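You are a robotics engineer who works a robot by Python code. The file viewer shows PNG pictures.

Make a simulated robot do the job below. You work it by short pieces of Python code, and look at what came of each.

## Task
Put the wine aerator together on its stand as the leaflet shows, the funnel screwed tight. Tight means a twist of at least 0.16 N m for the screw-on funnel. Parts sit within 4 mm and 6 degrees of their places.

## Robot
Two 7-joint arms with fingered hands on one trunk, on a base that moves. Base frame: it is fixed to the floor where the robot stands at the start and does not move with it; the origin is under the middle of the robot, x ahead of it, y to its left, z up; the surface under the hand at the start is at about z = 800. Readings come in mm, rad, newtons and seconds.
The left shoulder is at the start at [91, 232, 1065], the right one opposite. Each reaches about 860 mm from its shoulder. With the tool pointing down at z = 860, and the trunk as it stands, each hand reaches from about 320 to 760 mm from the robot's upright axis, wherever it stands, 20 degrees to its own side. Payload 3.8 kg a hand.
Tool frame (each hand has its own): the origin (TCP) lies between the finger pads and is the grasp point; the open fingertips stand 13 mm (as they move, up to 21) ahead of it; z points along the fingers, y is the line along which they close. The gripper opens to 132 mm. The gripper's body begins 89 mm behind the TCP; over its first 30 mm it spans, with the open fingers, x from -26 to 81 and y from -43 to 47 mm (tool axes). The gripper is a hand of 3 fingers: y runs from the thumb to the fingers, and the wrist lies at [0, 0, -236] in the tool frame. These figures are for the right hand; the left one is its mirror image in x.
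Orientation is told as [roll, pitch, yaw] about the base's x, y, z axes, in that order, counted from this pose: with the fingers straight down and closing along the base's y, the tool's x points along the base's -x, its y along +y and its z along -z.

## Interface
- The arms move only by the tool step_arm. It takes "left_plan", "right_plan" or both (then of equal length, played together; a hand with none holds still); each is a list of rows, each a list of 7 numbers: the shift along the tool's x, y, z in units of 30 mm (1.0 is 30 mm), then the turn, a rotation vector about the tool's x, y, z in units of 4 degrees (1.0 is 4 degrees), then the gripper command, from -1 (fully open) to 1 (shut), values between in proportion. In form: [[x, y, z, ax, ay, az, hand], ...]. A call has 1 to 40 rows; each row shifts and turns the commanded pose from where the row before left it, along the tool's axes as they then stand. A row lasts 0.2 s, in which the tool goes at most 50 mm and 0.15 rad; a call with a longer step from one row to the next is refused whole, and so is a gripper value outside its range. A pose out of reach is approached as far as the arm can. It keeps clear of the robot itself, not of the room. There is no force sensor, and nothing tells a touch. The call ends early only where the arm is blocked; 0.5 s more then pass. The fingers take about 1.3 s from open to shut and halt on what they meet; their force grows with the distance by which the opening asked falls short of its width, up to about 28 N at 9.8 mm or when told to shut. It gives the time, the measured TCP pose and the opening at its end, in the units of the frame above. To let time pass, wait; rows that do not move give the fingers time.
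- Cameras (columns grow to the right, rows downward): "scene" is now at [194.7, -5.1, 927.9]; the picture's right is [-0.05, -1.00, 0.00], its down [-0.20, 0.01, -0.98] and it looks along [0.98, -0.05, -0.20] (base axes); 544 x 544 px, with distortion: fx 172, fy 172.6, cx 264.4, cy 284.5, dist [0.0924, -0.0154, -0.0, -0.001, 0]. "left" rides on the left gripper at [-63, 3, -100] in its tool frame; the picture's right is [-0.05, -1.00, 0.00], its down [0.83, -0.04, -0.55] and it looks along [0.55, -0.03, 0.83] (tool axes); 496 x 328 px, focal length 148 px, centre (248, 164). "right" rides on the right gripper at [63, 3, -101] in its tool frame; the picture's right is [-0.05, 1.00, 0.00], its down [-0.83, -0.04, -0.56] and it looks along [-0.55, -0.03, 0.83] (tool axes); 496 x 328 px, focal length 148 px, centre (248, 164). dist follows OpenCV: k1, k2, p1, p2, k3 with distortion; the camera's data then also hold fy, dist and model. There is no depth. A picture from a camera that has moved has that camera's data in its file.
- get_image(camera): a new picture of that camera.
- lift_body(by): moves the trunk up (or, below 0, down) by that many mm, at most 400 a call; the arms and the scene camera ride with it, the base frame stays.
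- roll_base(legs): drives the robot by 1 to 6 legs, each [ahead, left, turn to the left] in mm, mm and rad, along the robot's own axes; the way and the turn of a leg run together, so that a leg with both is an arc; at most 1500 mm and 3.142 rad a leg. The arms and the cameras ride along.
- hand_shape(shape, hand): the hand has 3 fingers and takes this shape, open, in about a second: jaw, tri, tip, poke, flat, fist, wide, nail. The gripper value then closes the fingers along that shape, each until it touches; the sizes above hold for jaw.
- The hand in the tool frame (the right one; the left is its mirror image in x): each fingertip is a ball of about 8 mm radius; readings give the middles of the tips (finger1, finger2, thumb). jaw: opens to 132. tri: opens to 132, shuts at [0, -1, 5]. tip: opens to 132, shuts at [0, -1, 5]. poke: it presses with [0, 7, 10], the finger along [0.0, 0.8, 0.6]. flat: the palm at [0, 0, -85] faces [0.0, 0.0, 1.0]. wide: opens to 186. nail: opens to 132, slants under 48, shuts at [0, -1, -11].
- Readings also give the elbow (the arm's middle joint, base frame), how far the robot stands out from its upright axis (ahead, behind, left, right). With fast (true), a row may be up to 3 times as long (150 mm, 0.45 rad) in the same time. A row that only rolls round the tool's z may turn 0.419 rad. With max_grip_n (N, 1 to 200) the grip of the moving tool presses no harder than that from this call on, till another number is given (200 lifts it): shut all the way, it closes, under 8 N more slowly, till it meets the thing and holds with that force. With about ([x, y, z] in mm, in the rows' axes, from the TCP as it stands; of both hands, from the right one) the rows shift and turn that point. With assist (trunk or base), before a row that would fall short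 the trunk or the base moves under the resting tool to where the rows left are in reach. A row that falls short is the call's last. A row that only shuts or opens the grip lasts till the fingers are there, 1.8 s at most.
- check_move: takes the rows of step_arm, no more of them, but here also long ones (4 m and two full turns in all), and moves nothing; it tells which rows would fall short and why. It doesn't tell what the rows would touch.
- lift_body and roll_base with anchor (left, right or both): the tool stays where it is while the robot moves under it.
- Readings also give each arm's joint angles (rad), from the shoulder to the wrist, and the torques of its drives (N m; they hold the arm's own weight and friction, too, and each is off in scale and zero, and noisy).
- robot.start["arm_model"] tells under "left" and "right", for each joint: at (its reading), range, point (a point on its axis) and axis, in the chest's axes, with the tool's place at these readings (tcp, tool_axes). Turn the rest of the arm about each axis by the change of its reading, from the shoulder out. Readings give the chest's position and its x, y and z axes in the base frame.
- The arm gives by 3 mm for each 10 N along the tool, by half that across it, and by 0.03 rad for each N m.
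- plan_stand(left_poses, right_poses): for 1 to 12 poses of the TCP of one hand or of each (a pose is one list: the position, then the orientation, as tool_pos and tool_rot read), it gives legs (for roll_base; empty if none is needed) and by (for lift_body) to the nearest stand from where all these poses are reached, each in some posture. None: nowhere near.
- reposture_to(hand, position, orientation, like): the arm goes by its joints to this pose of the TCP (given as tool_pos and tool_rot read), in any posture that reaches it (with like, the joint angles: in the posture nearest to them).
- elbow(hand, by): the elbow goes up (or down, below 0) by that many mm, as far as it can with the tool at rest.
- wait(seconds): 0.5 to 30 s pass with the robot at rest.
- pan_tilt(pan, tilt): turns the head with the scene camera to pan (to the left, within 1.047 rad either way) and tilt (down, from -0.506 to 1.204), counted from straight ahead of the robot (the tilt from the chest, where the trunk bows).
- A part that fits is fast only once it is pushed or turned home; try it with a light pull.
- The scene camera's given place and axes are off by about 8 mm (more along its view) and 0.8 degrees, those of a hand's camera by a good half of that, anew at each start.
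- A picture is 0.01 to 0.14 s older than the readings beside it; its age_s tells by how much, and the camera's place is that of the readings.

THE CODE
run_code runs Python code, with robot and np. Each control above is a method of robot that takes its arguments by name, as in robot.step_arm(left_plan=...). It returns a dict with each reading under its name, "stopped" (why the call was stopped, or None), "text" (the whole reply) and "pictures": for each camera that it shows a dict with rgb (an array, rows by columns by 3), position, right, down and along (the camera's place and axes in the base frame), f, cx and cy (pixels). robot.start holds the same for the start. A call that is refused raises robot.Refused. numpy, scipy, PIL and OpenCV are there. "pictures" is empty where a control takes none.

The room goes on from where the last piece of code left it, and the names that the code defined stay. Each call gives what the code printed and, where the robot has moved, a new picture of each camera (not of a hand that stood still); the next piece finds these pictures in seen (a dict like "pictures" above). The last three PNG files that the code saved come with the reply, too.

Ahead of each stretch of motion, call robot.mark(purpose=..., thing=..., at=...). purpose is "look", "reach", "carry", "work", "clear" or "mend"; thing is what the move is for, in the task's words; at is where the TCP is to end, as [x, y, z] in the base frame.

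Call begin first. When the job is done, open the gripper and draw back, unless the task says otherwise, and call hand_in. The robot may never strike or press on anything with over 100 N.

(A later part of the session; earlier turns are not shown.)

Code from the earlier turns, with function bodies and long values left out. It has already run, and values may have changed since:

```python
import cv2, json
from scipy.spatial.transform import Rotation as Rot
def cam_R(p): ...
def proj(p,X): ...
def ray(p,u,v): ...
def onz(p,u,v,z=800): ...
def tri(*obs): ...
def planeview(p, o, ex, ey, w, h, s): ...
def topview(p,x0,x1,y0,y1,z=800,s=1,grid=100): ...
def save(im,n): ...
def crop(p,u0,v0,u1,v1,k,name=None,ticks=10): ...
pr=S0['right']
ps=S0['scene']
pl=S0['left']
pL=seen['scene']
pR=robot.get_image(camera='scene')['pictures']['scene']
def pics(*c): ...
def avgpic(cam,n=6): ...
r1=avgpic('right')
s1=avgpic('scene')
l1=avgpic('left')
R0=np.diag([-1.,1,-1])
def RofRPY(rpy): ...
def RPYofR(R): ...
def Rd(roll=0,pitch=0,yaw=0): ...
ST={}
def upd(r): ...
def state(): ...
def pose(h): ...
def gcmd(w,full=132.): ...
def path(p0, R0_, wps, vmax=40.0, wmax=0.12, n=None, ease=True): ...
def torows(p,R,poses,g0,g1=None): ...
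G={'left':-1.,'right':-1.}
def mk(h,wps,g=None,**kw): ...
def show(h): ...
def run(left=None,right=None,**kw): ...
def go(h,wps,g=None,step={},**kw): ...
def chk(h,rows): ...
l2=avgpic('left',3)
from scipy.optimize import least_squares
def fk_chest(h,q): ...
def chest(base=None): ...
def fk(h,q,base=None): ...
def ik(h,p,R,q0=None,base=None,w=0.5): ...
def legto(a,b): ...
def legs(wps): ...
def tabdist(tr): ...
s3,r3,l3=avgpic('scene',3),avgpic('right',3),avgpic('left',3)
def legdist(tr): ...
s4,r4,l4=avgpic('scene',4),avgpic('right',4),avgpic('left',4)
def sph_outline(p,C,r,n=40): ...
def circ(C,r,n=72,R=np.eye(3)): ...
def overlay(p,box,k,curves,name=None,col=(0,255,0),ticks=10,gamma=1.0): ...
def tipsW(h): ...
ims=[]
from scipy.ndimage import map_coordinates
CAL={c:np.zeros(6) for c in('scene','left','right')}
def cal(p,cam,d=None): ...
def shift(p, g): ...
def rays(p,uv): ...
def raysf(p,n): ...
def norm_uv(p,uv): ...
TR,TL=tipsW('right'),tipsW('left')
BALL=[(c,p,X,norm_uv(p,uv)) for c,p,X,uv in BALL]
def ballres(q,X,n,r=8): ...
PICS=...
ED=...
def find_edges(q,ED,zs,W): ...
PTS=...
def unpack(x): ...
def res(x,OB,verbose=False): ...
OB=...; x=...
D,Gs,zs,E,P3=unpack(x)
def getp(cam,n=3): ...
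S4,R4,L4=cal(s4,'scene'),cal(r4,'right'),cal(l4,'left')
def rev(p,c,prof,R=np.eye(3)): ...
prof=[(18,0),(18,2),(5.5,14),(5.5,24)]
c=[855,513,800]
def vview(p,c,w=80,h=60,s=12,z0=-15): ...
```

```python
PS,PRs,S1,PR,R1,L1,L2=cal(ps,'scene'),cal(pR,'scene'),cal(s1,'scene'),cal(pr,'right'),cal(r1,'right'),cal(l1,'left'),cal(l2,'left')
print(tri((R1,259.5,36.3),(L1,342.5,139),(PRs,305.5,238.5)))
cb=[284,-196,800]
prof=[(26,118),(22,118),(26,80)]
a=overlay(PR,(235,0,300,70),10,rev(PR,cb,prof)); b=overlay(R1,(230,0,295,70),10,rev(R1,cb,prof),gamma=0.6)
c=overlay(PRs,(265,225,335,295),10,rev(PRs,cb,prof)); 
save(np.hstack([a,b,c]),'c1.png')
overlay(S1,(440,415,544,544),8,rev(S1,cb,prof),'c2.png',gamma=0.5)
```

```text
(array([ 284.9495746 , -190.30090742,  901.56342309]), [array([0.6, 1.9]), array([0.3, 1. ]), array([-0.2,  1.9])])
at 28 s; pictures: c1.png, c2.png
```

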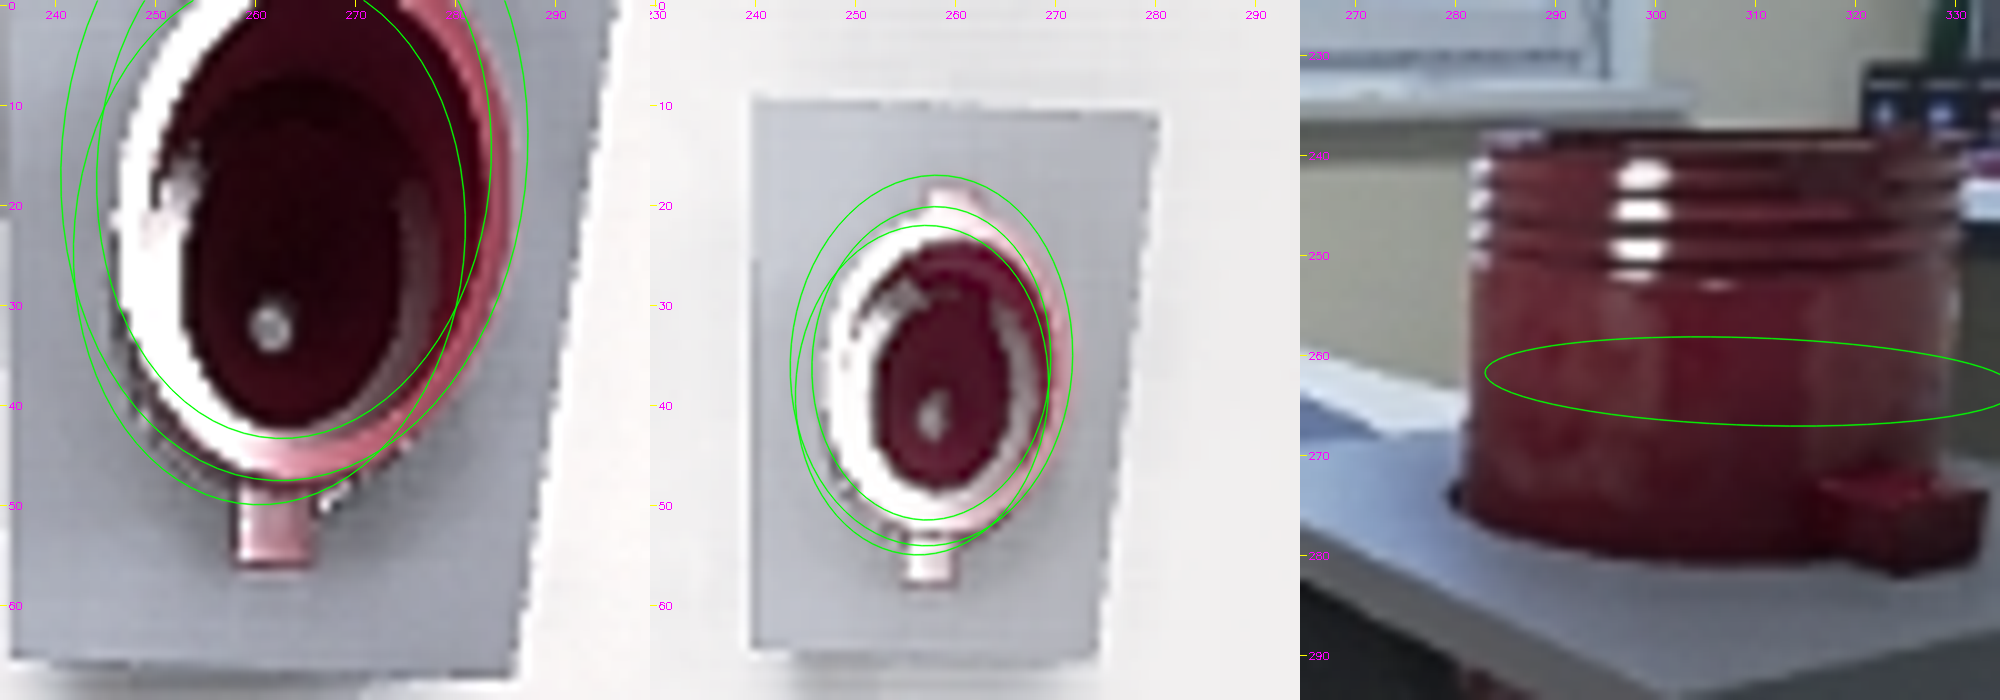

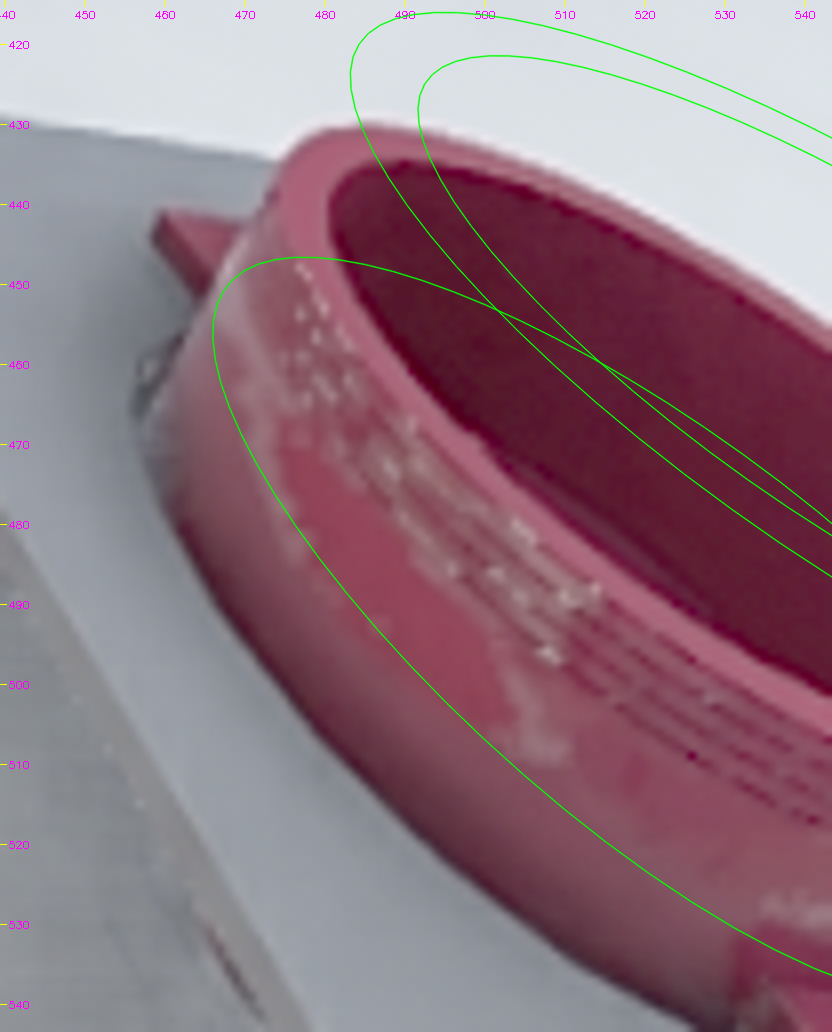

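```python
def fitcirc(obs,x0,fix={}):
    # obs: list of (p,[uv]); x0=[cx,cy,z,r]; pixel residuals
    free=[i for i in range(4) if i not in fix]
    def full(y):
        x=np.array(x0,float); x[free]=y
        for k,v in fix.items(): x[k]=v
        return x
    def f(y):
        x=full(y); R=[]
        for p,uv in obs: R.append(curvedist(proj(p,circ(x[:3],x[3],181)),uv))
        return np.concatenate(R)
    s=least_squares(f,np.array(x0,float)[free]); return full(s.x).round(1), s.fun.round(1)
def curvedist(c,uv):
    out=[]
    for q in np.array(uv,float):
        a,b=c[:-1],c[1:]; d=b-a; t=np.clip(((q-a)*d).sum(1)/((d*d).sum(1)+1e-12),0,1); e=q-(a+t[:,None]*d); i=np.argmin((e*e).sum(1))
        out.append(np.sign(d[i,0]*e[i,1]-d[i,1]*e[i,0])*np.linalg.norm(e[i]))
    return np.array(out)
print('inner',fitcirc([(S1,[(480.3,441),(490,434.3),(510,439.5),(540,458),(490,462),(510,480),(540,499.5)]),(R1,[(260,23.3),(269.3,36),(249.5,35),(259,50)]),(PR,[(283.6,17),(250,15),(276,2),(255,2),(264,43)])],[283,-193,905,21]))
print('outer',fitcirc([(S1,[(485,429.8),(475,436),(510,436),(540,455),(540,504.5),(510,484)]),(R1,[(271.8,36),(247,36),(259,52.7)]),(PR,[(286,17),(246.3,18),(264,47.5)]),(PRs,[(305,237.3),(282,238.5),(329,239)])],[283,-193,905,25]))
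for z in(890,885,880,875): print(z,fitcirc([(R1,[(251.7,38),(265.3,38),(258.5,48.5),(259,28)]),(PR,[(252.5,25),(274.5,25),(263,42.3)])],[283,-193,z,15],{2:z}))
a=overlay(PR,(235,0,300,70),14,[],gamma=0.35); b=overlay(R1,(230,0,295,70),14,[],gamma=0.35); save(np.hstack([a,b]),'c1.png')
```

```text
inner (array([ 284.9, -191.8,  903.3,   20.3]), array([ 0.3,  0.5,  0.3, -1.2,  0.9, -0.4, -0.8,  0.5, -0.6, -0.3, -1.3,
        0.5,  0.2, -0.9,  1.6, -0.5]))
outer (array([ 285.1, -192. ,  903.3,   23.4]), array([ 0.3, -0.5,  0.6, -1.5, -0. , -0.3,  0.3,  0.3, -0.7,  0.3,  0.6,
        0.6,  0.2,  0.5,  0. ]))
890 (array([ 285.9, -193.6,  890. ,   15.2]), array([-1.1, -0.3, -0.7,  1.6, -0.6, -1.1,  1.4]))
885 (array([ 285.3, -193.2,  885. ,   15.4]), array([-1. , -0.4, -0.7,  1.5, -0.6, -1. ,  1.4]))
880 (array([ 284.7, -192.9,  880. ,   15.6]), array([-1. , -0.4, -0.6,  1.5, -0.5, -0.9,  1.3]))
875 (array([ 284.1, -192.5,  875. ,   15.8]), array([-1. , -0.5, -0.6,  1.4, -0.5, -0.8,  1.2]))
at 28 s; pictures: c1.png
```

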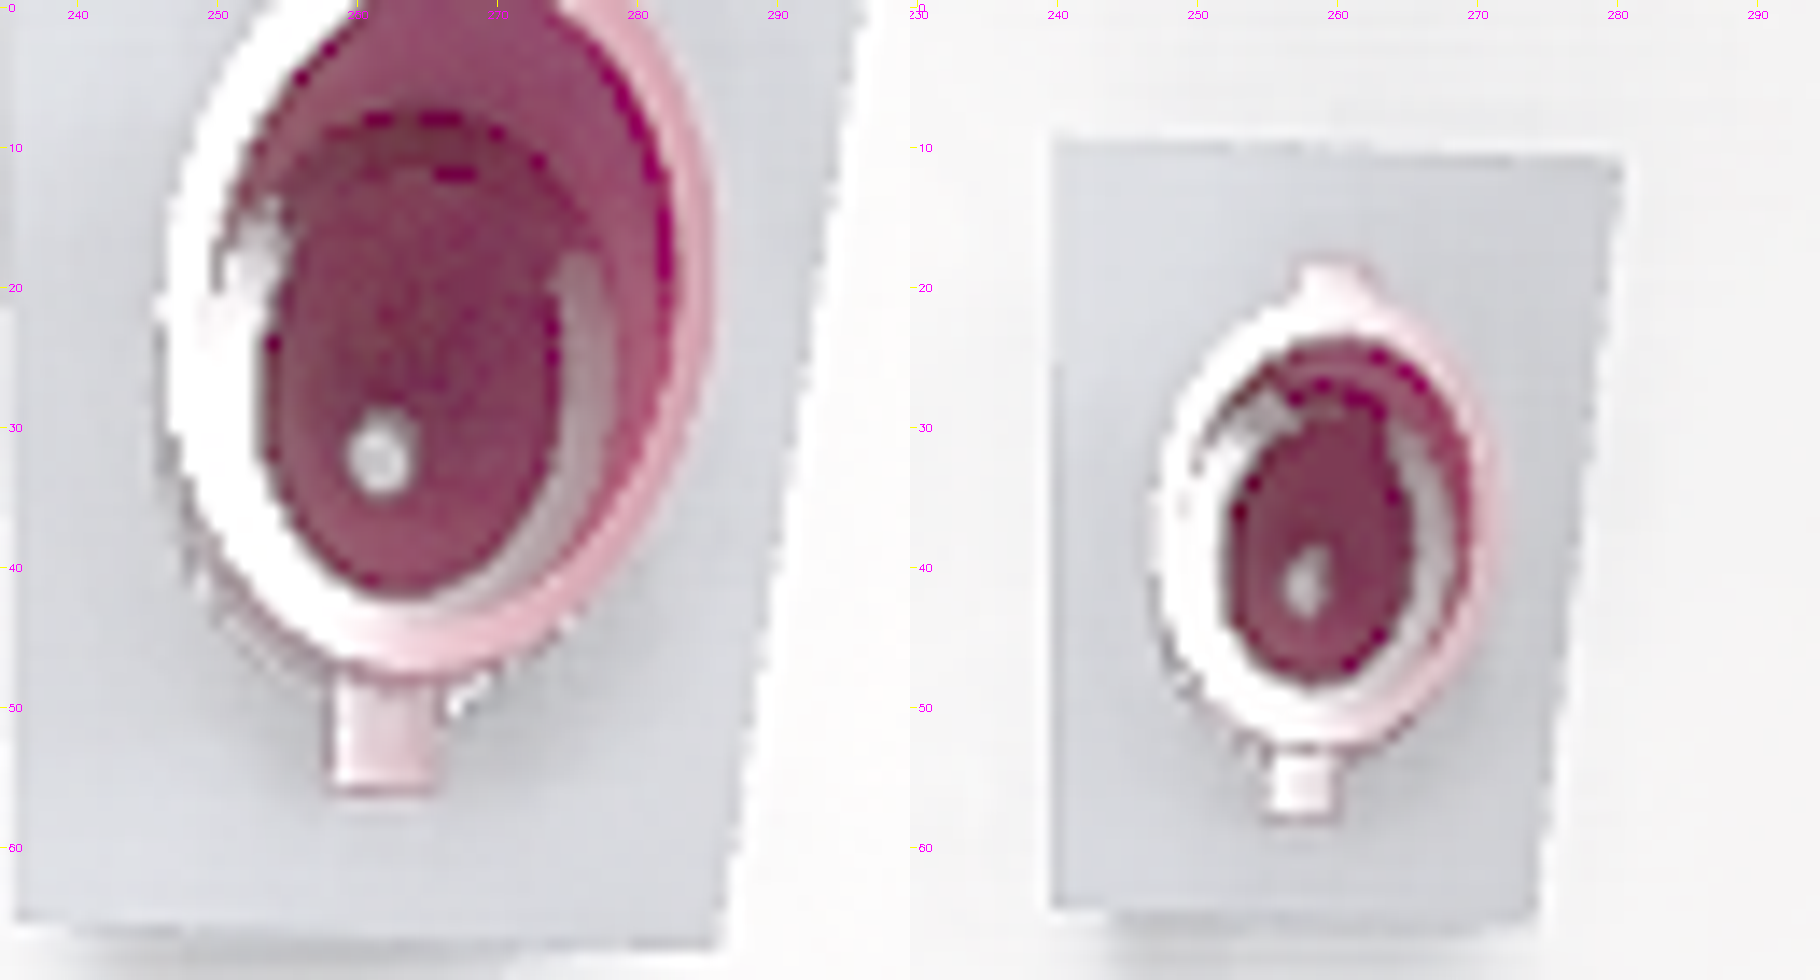

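```python
robot.mark(purpose="reach",thing="orange insert (diffuser) of the wine aerator",at=[856,513,830])
upd(robot.hand_shape(shape='tri',hand='left')); show('left')
rows=mk('left',[([870,525,980],Rd(0,-5,-65)),([856,513,875],Rd(0,0,-65))],g=gcmd(36))
chk('left',rows)
run(left=rows)
l5=getp('left'); s5=getp('scene'); r5=getp('right')
prof=[(19,0),(19,2),(6,12),(6,24)]; c=[856,513,800]
overlay(l5,(170,40,330,200),8,rev(l5,c,prof)+[sph_outline(l5,t,8) for t in tipsW('left')],'c1.png')
overlay(s5,(0,280,110,400),10,rev(s5,c,prof)+[sph_outline(s5,t,8) for t in tipsW('left')],'c2.png')
```

```text
left [944.8, 575.9, 1171.2] [  0.5 -44.5 -73.6] w 132.0 tips [[-12.3, 74.2, 5.6], [11.3, 74.0, 5.4], [-0.1, -75.3, 3.5]] 
 q [1.874, 2.171, -1.464, 2.192, -1.693, 1.117, -0.801] tq [4.39, -0.38, 4.89, -3.07, -0.5, -0.28, 0.15] elbow [981.8, 1017.2, 1286.9]
every row is in reach
left fingertips at the last pose, as now bent (base frame): [[929.0, 532.0, 870.0], [919.0, 554.0, 870.0], [789.0, 480.0, 871.0]]
left [857.2, 510.6, 874.6] [  0.1  -0.1 -64.9] w 35.5 tips [[-12.3, 24.0, 4.5], [11.6, 23.2, 4.5], [-0.6, -25.8, 4.3]] 
 q [1.501, 1.36, -1.684, 1.574, -1.401, 1.136, -0.691] tq [13.11, 6.84, 4.76, -1.89, -0.18, 0.06, 0.24] elbow [944.5, 770.2, 1234.7]
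stopped None [] t 31.2
at 31 s; pictures: scene, left, c1.png, c2.png
```

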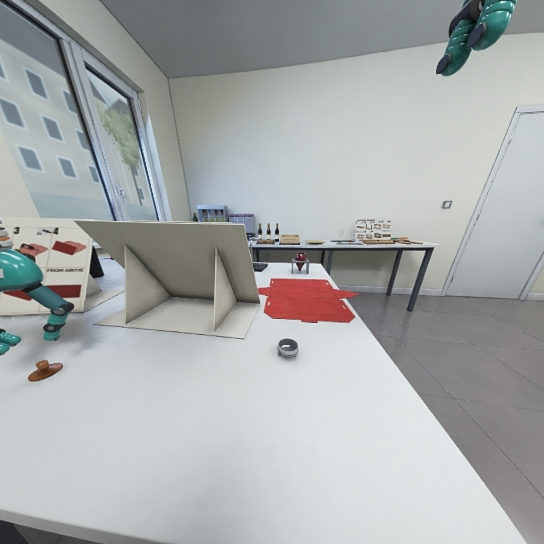

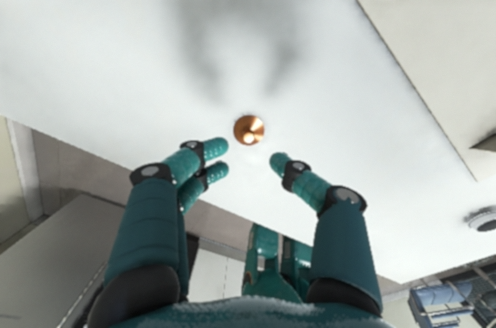

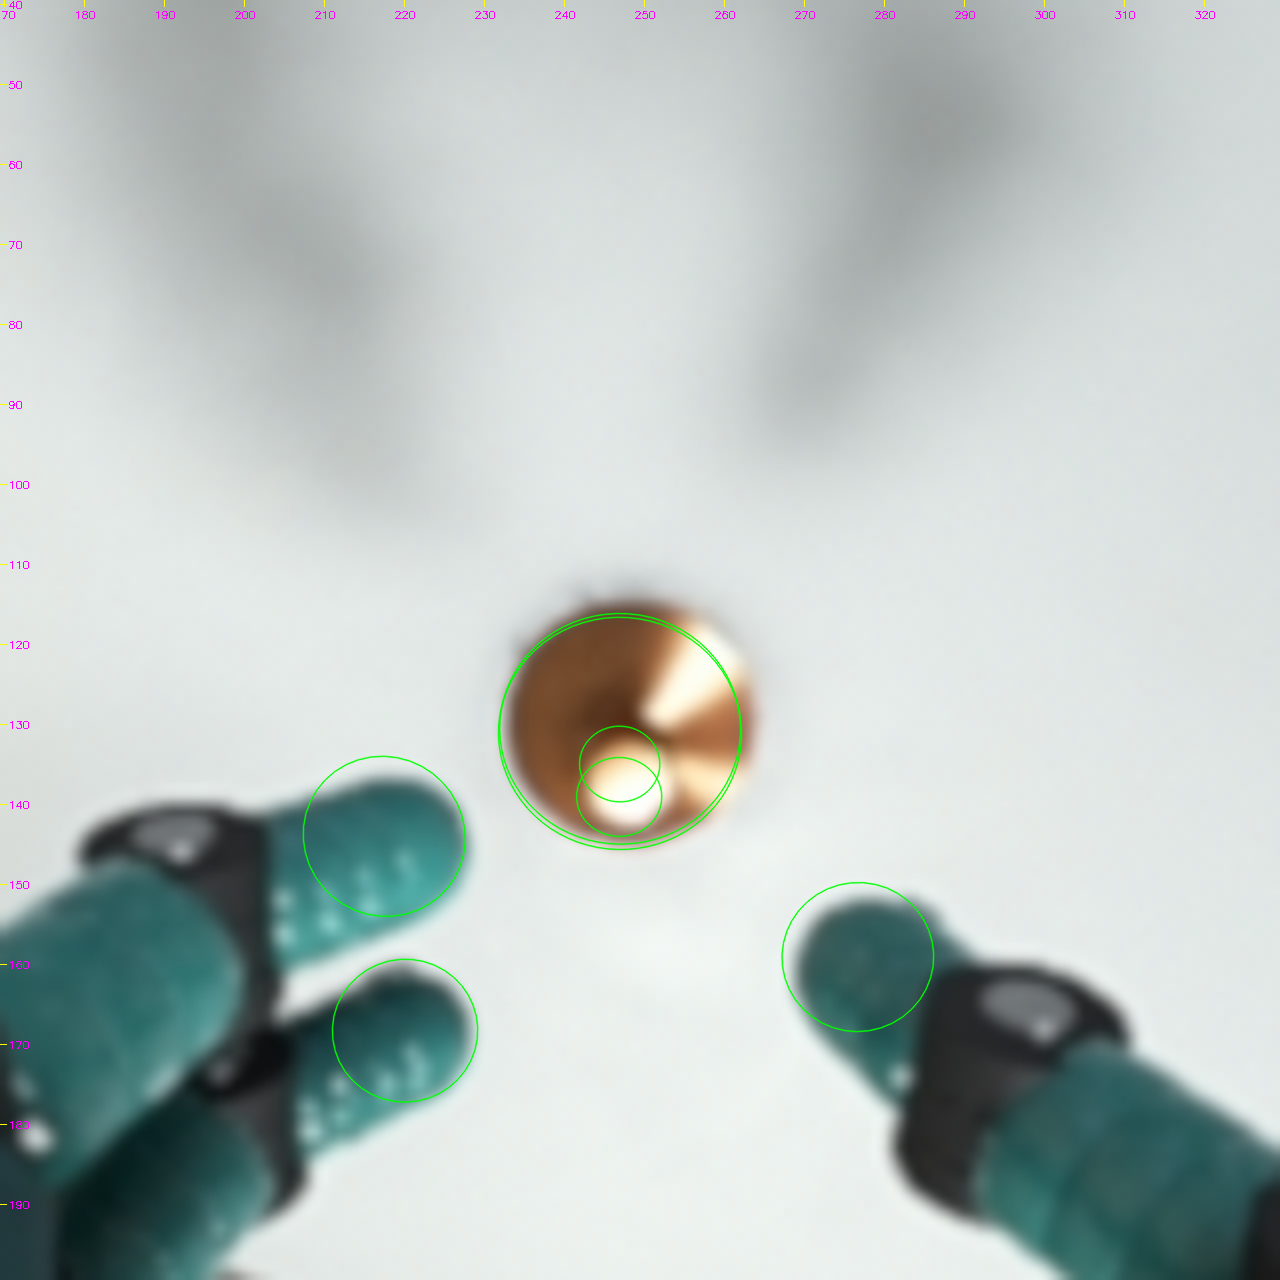

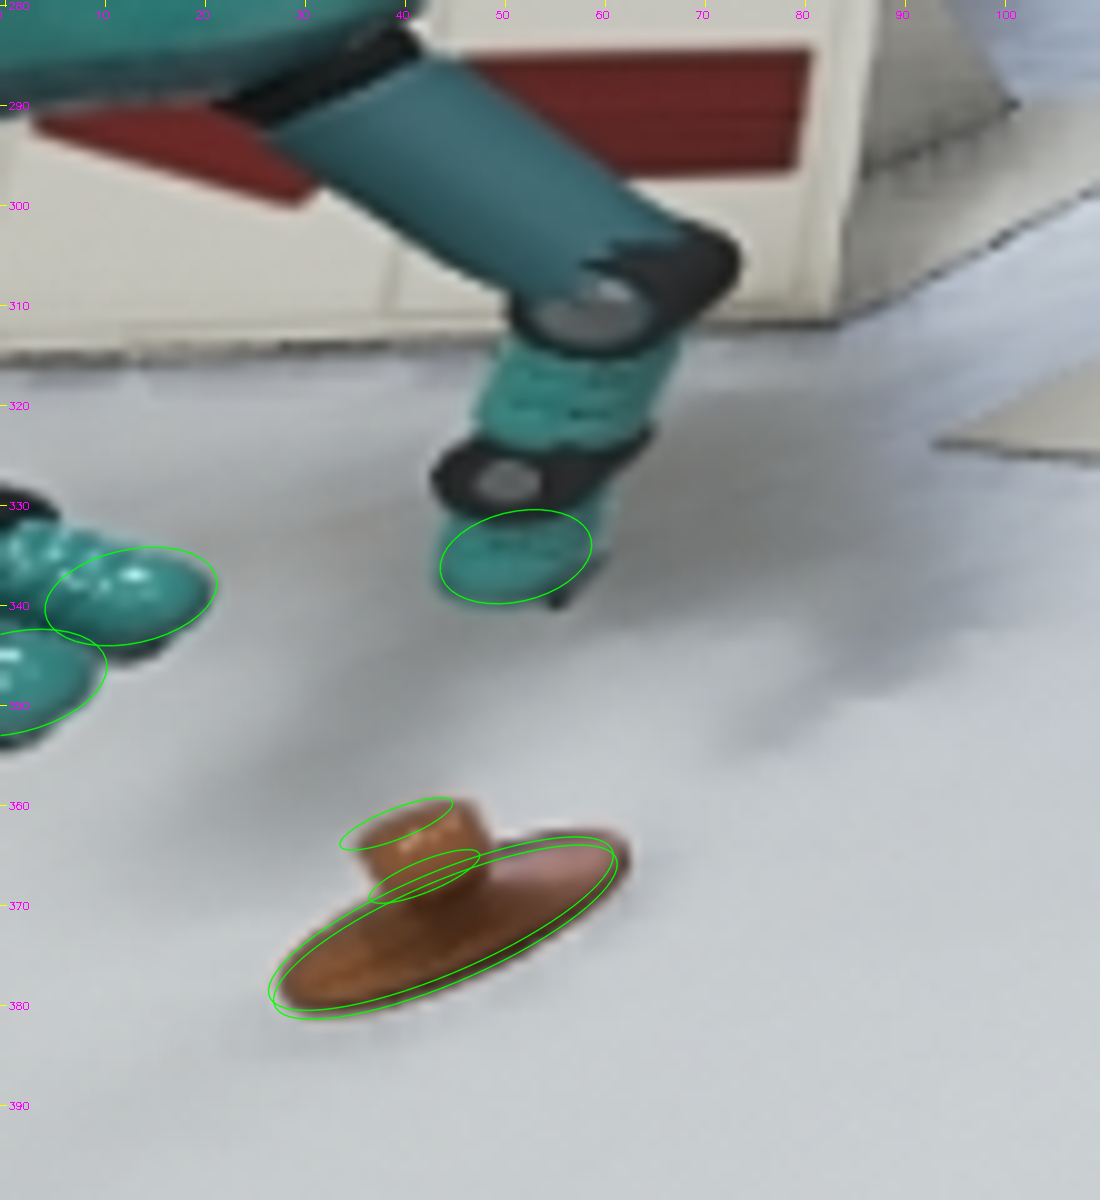

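```python
a=onz(l5,248.3-0.6,129.6-0.6,801); b=onz(l5,248.0-0.6,138.3-0.6,823.5); print(a,b)
kd=(a+b)/2; Rg=Rd(0,0,-65)
tgt=np.array([kd[0],kd[1],823.0])-Rg@np.array([-0.4,2.0,0])
print(tgt)
go('left',[(tgt,Rg)],g=gcmd(26),vmax=20)
l6=getp('left'); s6=getp('scene'); c=[kd[0],kd[1],800]
a=overlay(l6,(200,110,300,200),10,rev(l6,c,prof)+[sph_outline(l6,t,7) for t in tipsW('left')])
b=overlay(s6,(0,310,100,400),10,rev(s6,c,prof)+[sph_outline(s6,t,7) for t in tipsW('left')]); save(np.hstack([a,b]),'c1.png')
```

```text
[856.78879191 509.51434791 801.        ] [856.17280224 511.34040372 823.5       ]
[854.4991342  509.94466241 823.        ]
left [853.5, 510.9, 824.2] [  0.1  -0.2 -64.9] w 26.5 tips [[-12.2, 20.3, 5.0], [12.2, 19.8, 4.8], [0.7, -21.5, 4.0]] 
 q [1.41, 1.29, -1.696, 1.522, -1.443, 1.044, -0.679] tq [13.76, 7.97, 4.15, -1.91, -0.13, 0.09, 0.15] elbow [938.7, 761.2, 1204.8]
stopped None [] t 32.5
at 33 s; pictures: scene, left, c1.png
```

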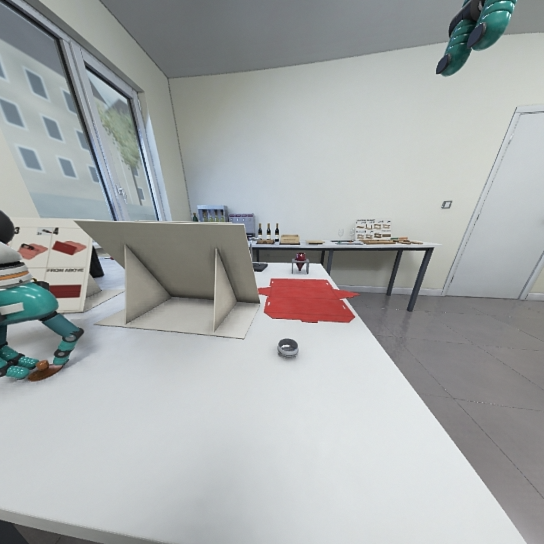

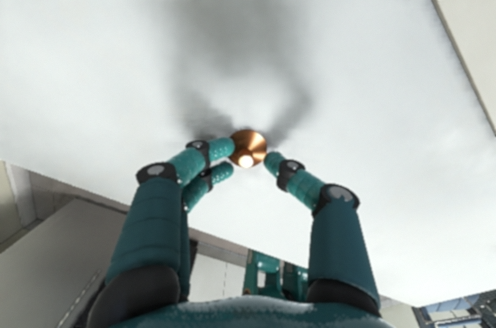

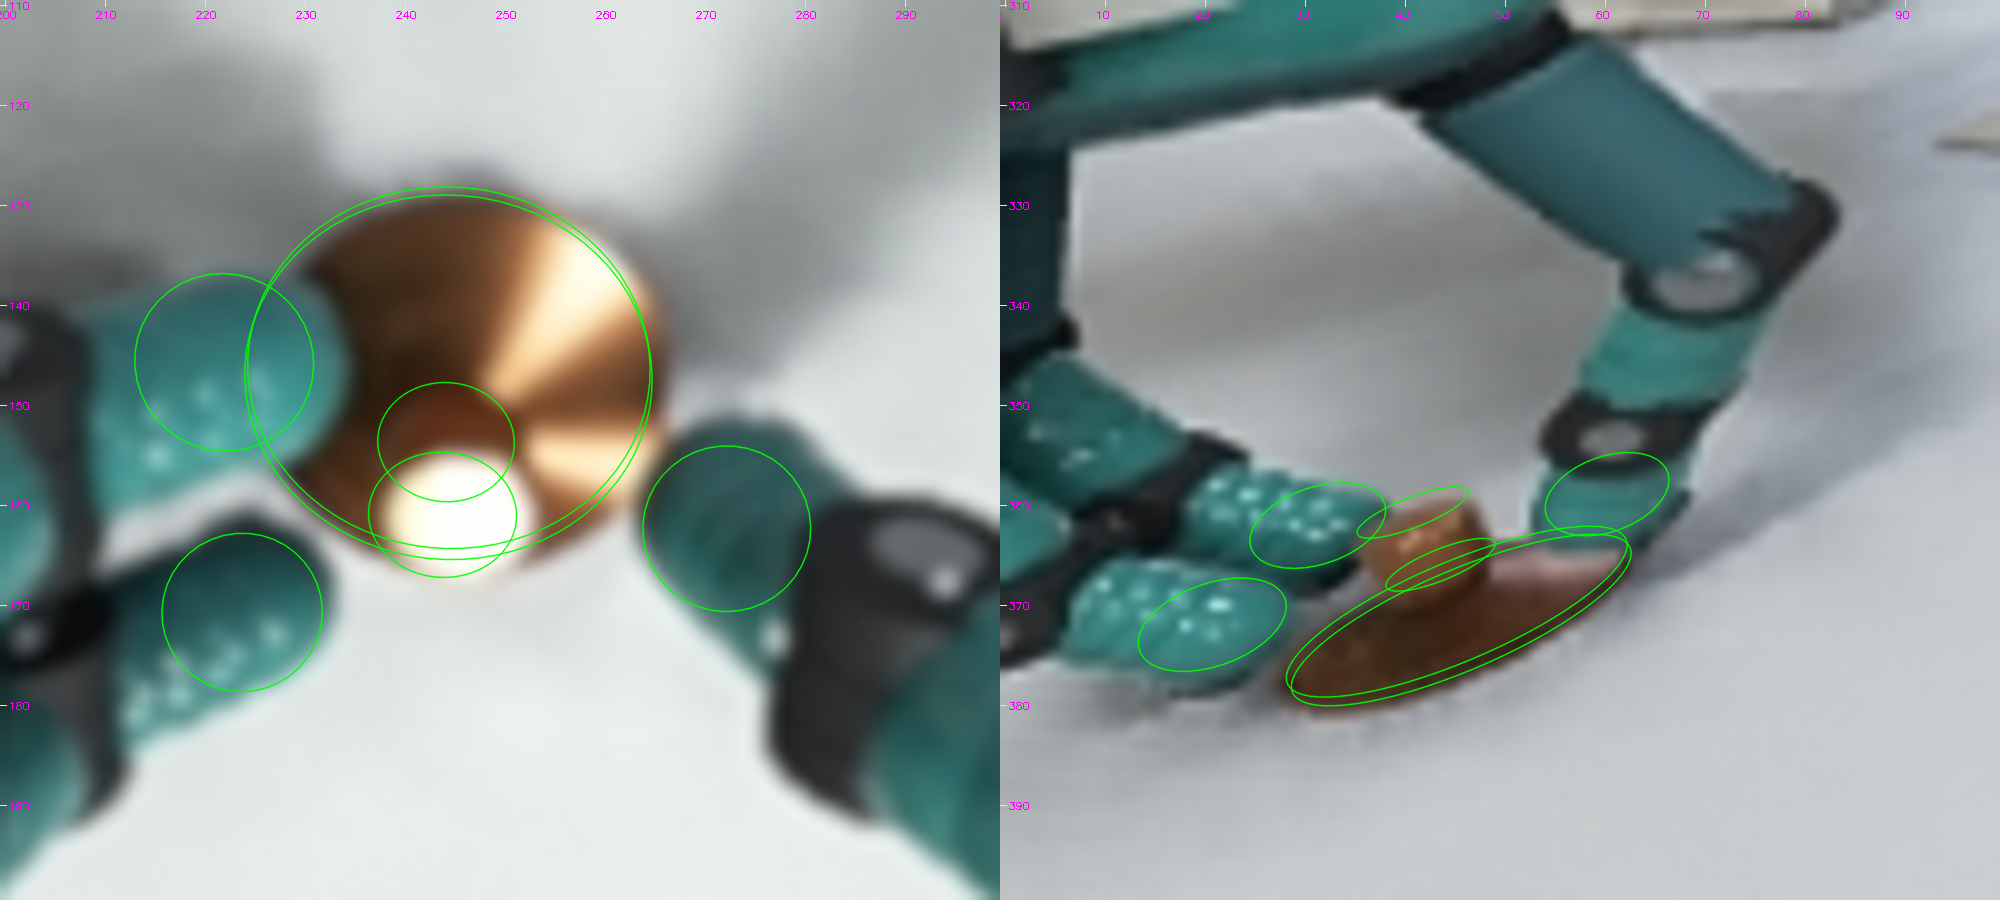

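```python
g0=G['left']
run(left=[[-1.3/30,0,1.0/30,0,0,0,g0],[0,0,0,0,0,0,1.0]],max_grip_n=7)
l7=getp('left'); s7=getp('scene')
a=overlay(l7,(200,110,300,200),10,rev(l7,c,prof)+[sph_outline(l7,t,7) for t in tipsW('left')])
b=overlay(s7,(0,310,100,400),10,rev(s7,c,prof)+[sph_outline(s7,t,7) for t in tipsW('left')]); save(np.hstack([a,b]),'c1.png')
```

```text
left [854.4, 510.4, 823.0] [  0.1  -0.2 -64.9] w 1.6 tips [[-12.1, 5.9, 4.6], [12.6, 8.1, 5.9], [-0.5, -10.9, 4.2]] 
 q [1.41, 1.283, -1.696, 1.513, -1.442, 1.044, -0.684] tq [13.87, 7.07, 4.17, -1.9, -0.11, 0.17, 0.14] elbow [939.1, 756.3, 1204.7]
stopped None [] t 34.2
at 34 s; pictures: scene, left, c1.png
```

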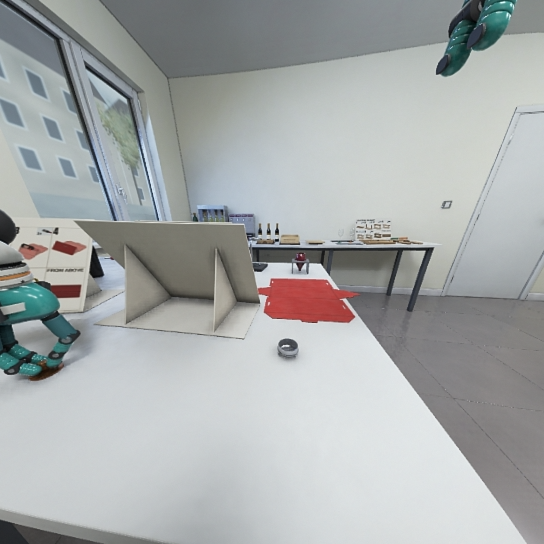

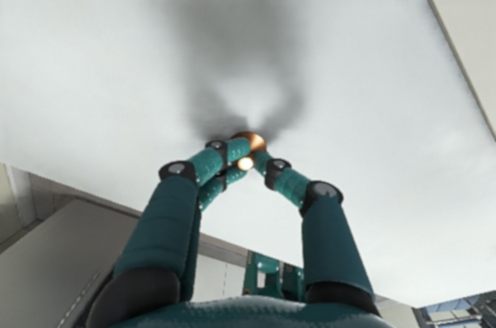

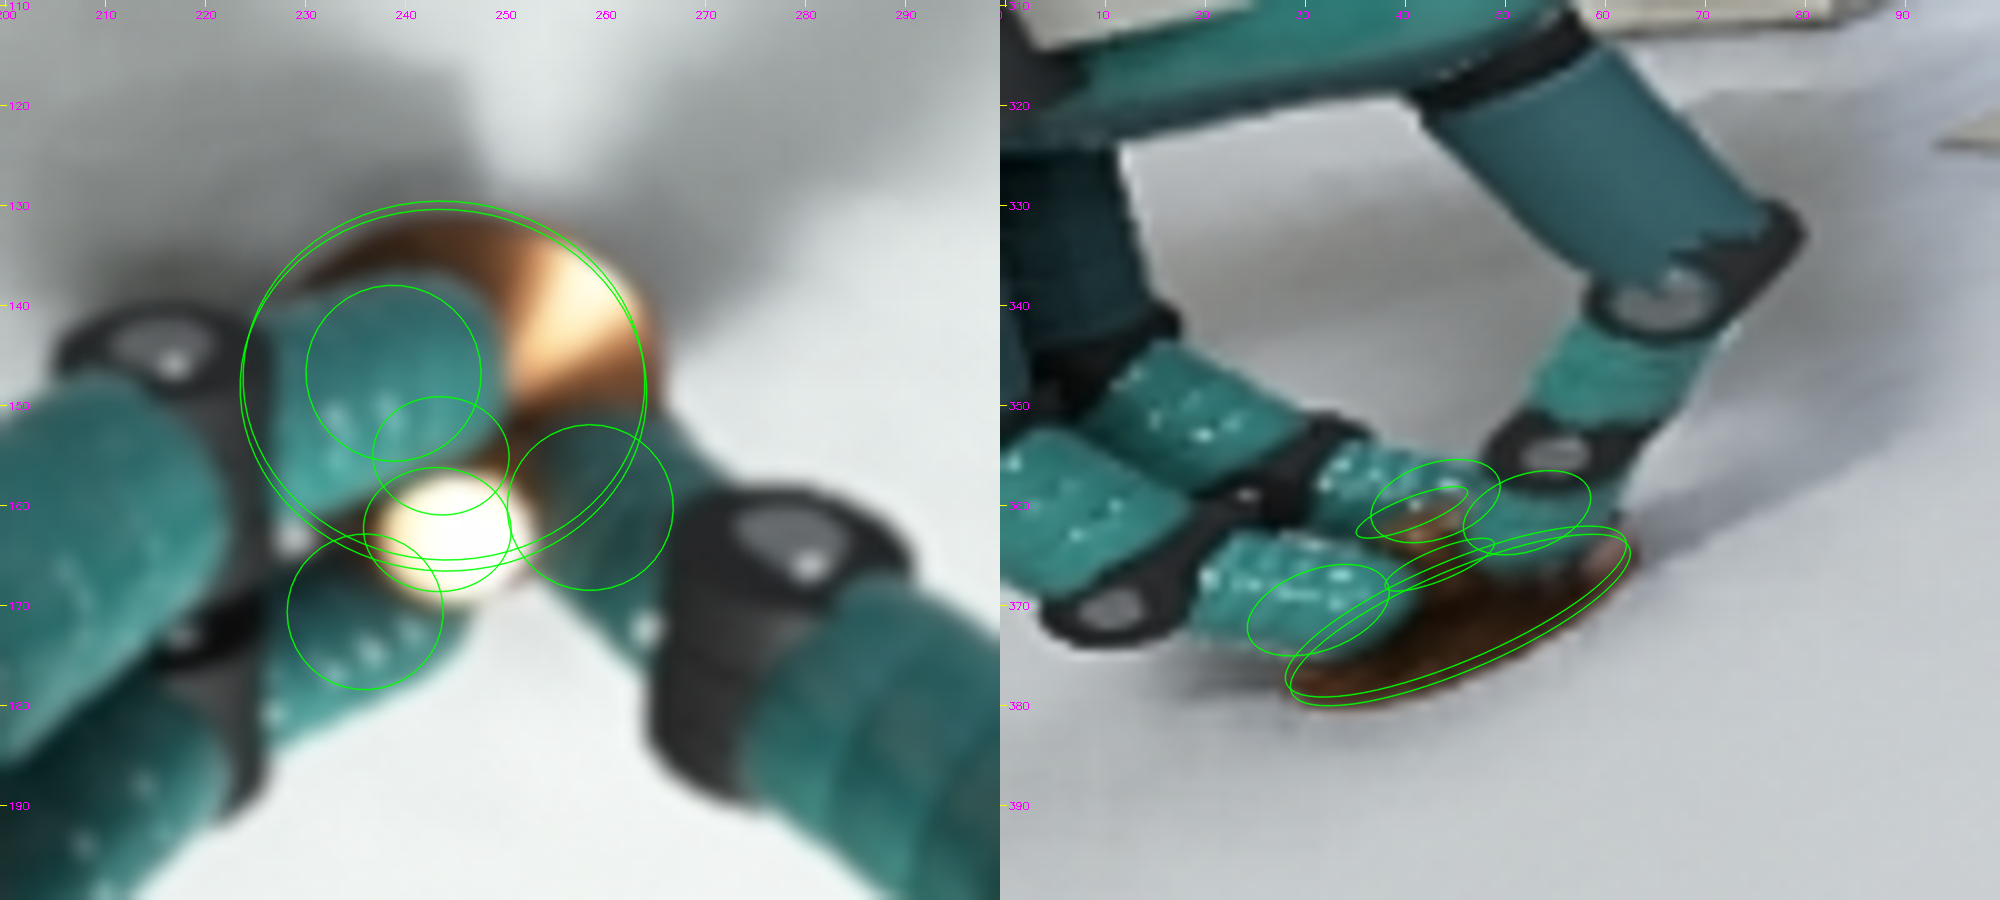

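```python
robot.mark(purpose="carry",thing="orange insert (diffuser) of the wine aerator",at=[854,510,860])
run(left=[[0,0,-d/30,0,0,0,1.0] for d in(5,8,10,8,5)])
l8=getp('left'); s8=getp('scene'); P,R=pose('left'); c2=np.array(c)+[0,0,P[2]-823]
a=overlay(l8,(200,110,300,200),10,rev(l8,c2,prof))
b=overlay(s8,(0,300,100,390),10,rev(s8,c2,prof)); save(np.hstack([a,b]),'c1.png')
```

```text
left [854.3, 509.5, 857.4] [  0.   -0.2 -65. ] w 0.2 tips [[-11.9, 6.8, 5.3], [12.6, 8.1, 5.9], [-0.1, -10.3, 4.4]] 
 q [1.459, 1.33, -1.67, 1.555, -1.422, 1.112, -0.682] tq [13.77, 7.01, 4.53, -2.38, -0.01, 0.19, 0.08] elbow [944.7, 765.5, 1222.8]
stopped None [] t 35.5
at 36 s; pictures: scene, left, c1.png
```

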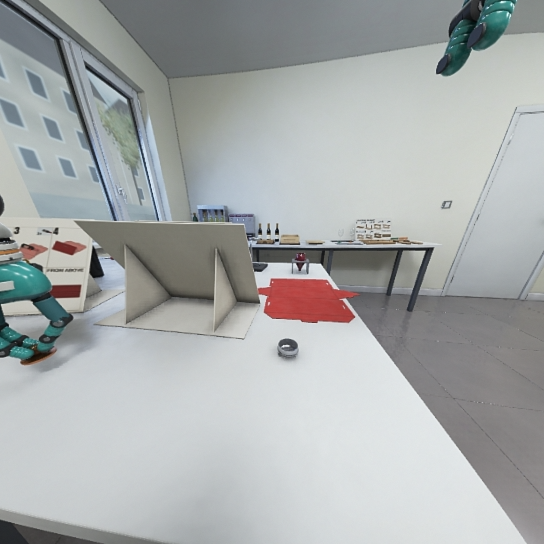

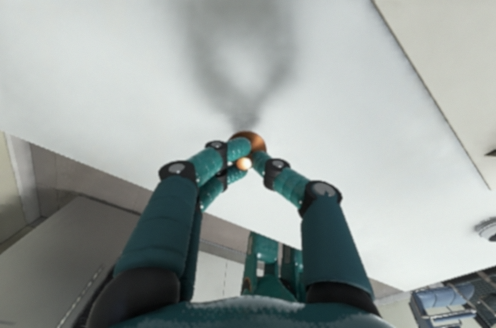

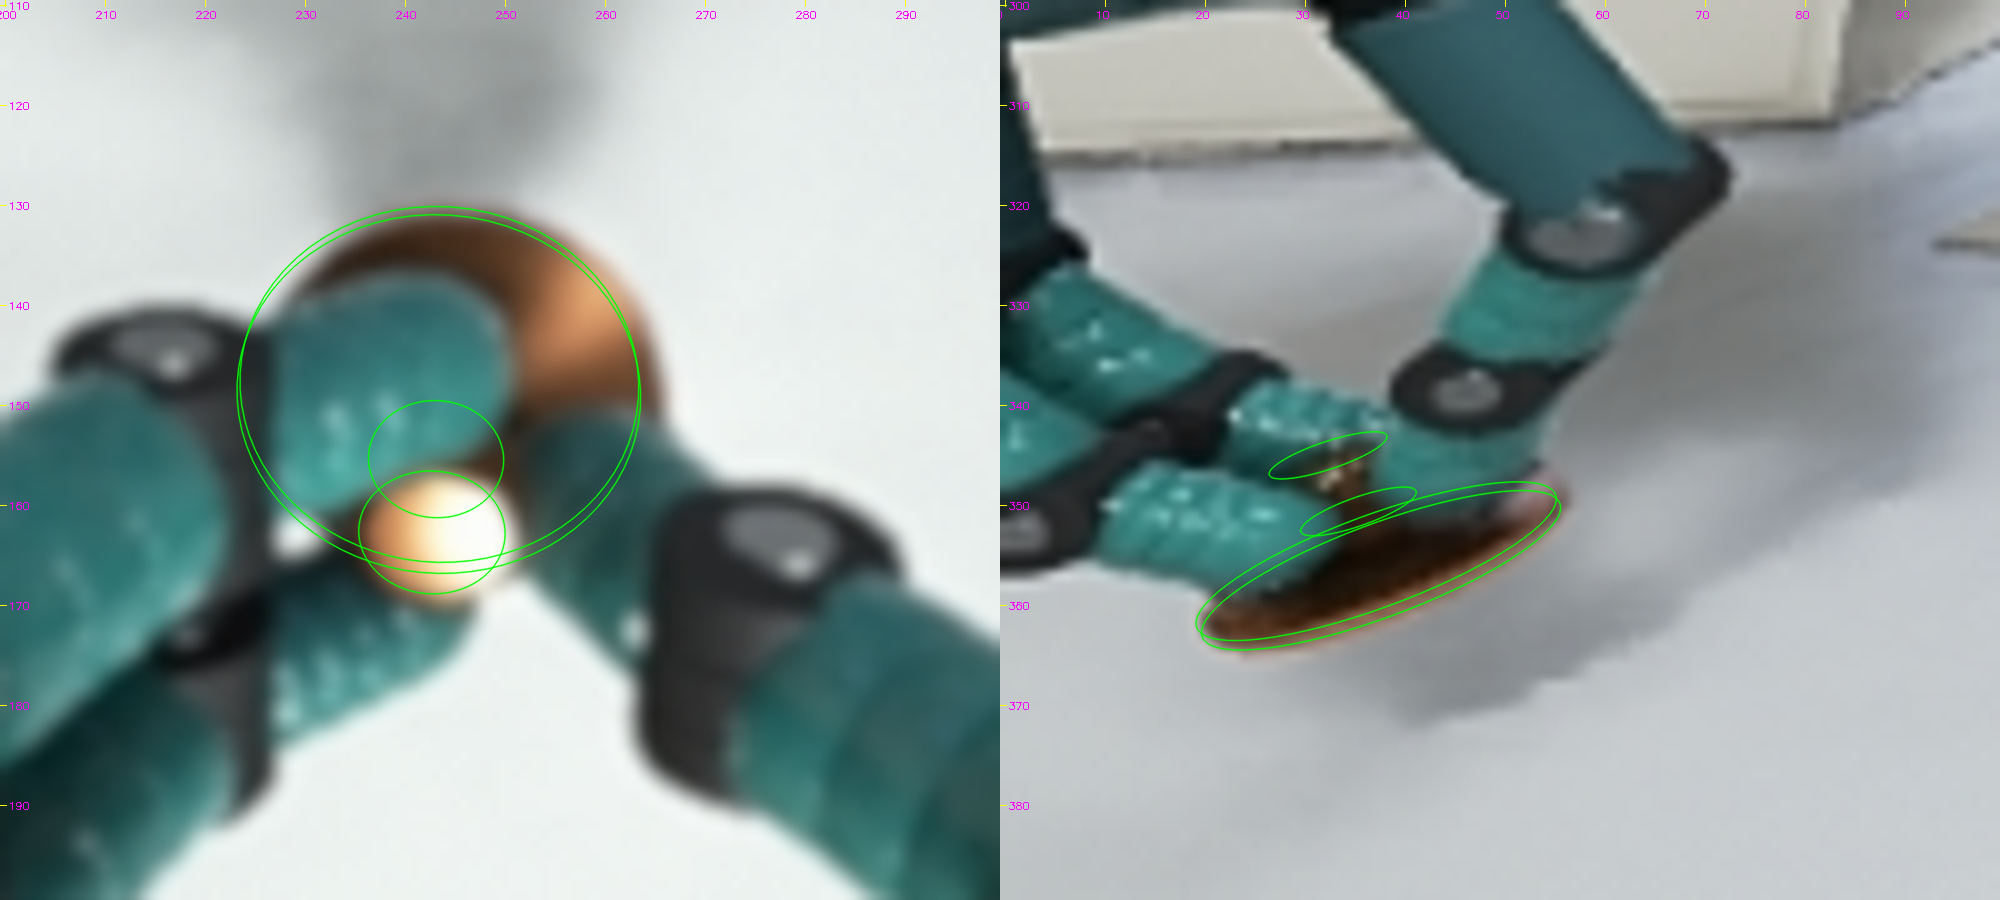

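```python
robot.mark(purpose="carry",thing="orange insert (diffuser) of the wine aerator",at=[650,570,1150])
rows=mk('left',[([820,540,990],Rd(0,0,-68)),([650,570,1150],Rd(0,0,-75))],vmax=32); chk('left',rows)
run(left=rows)
l9=getp('left'); s9=getp('scene'); P,R=pose('left')
DIN=np.array([-0.7,1.8,23.5])  # disc underside centre in tool frame
Rl=R@R0
a=overlay(l9,(200,110,300,200),10,rev(l9,P+R@DIN,prof,Rl))
u,v=proj(s9,P).astype(int); print(u,v)
b=overlay(s9,(max(u-50,0),max(v-35,0),max(u-50,0)+100,max(v-35,0)+90),10,rev(s9,P+R@DIN,prof,Rl)); save(np.hstack([a,b]),'c1.png')
print('ring',tri((R1,228,169),(S1,404,269),(L1,454,41)),'base ring',tri((R1,233.3,142),(S1,385.5,335.5),(L1,392.5,50.5)))
print('cup',tri((R1,240,226),(S1,322.6,275)),onz(R1,240,226,812),'funnel',onz(R1,216,214.5,860))
```

```text
every row is in reach
left fingertips at the last pose, as now bent (base frame): [[661.0, 561.0, 1147.0], [656.0, 584.0, 1147.0], [642.0, 568.0, 1148.0]]
left [651.9, 569.5, 1153.7] [  0.    0.1 -75.2] w 0.3 tips [[-11.9, 6.8, 5.3], [12.3, 7.4, 5.0], [0.9, -9.7, 4.0]] 
 q [2.053, 1.241, -1.435, 1.834, -1.084, 1.662, -0.309] tq [13.2, 2.14, 4.76, -3.58, -0.06, 0.07, 0.22] elbow [883.8, 750.6, 1350.0]
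stopped None [] t 38.8
26 109
ring (array([ 543.89496692, -279.31135229,  975.63717306]), [array([-0.2,  1.1]), array([-0.9,  0.8]), array([-0.9,  1.6])]) base ring (array([ 540.48646957, -278.11479432,  823.69391546]), [array([-0.1,  0.4]), array([-0.2,  0.2]), array([-0.2,  0.4])])
cup (array([1035.21179803, -296.92501236,  812.79542235]), [array([0.4, 0.3]), array([0.4, 0.3])]) [1033.54040302 -298.73109922  812.        ] funnel [ 868.80795878 -388.79529345  860.        ]
at 39 s; pictures: scene, left, c1.png
```

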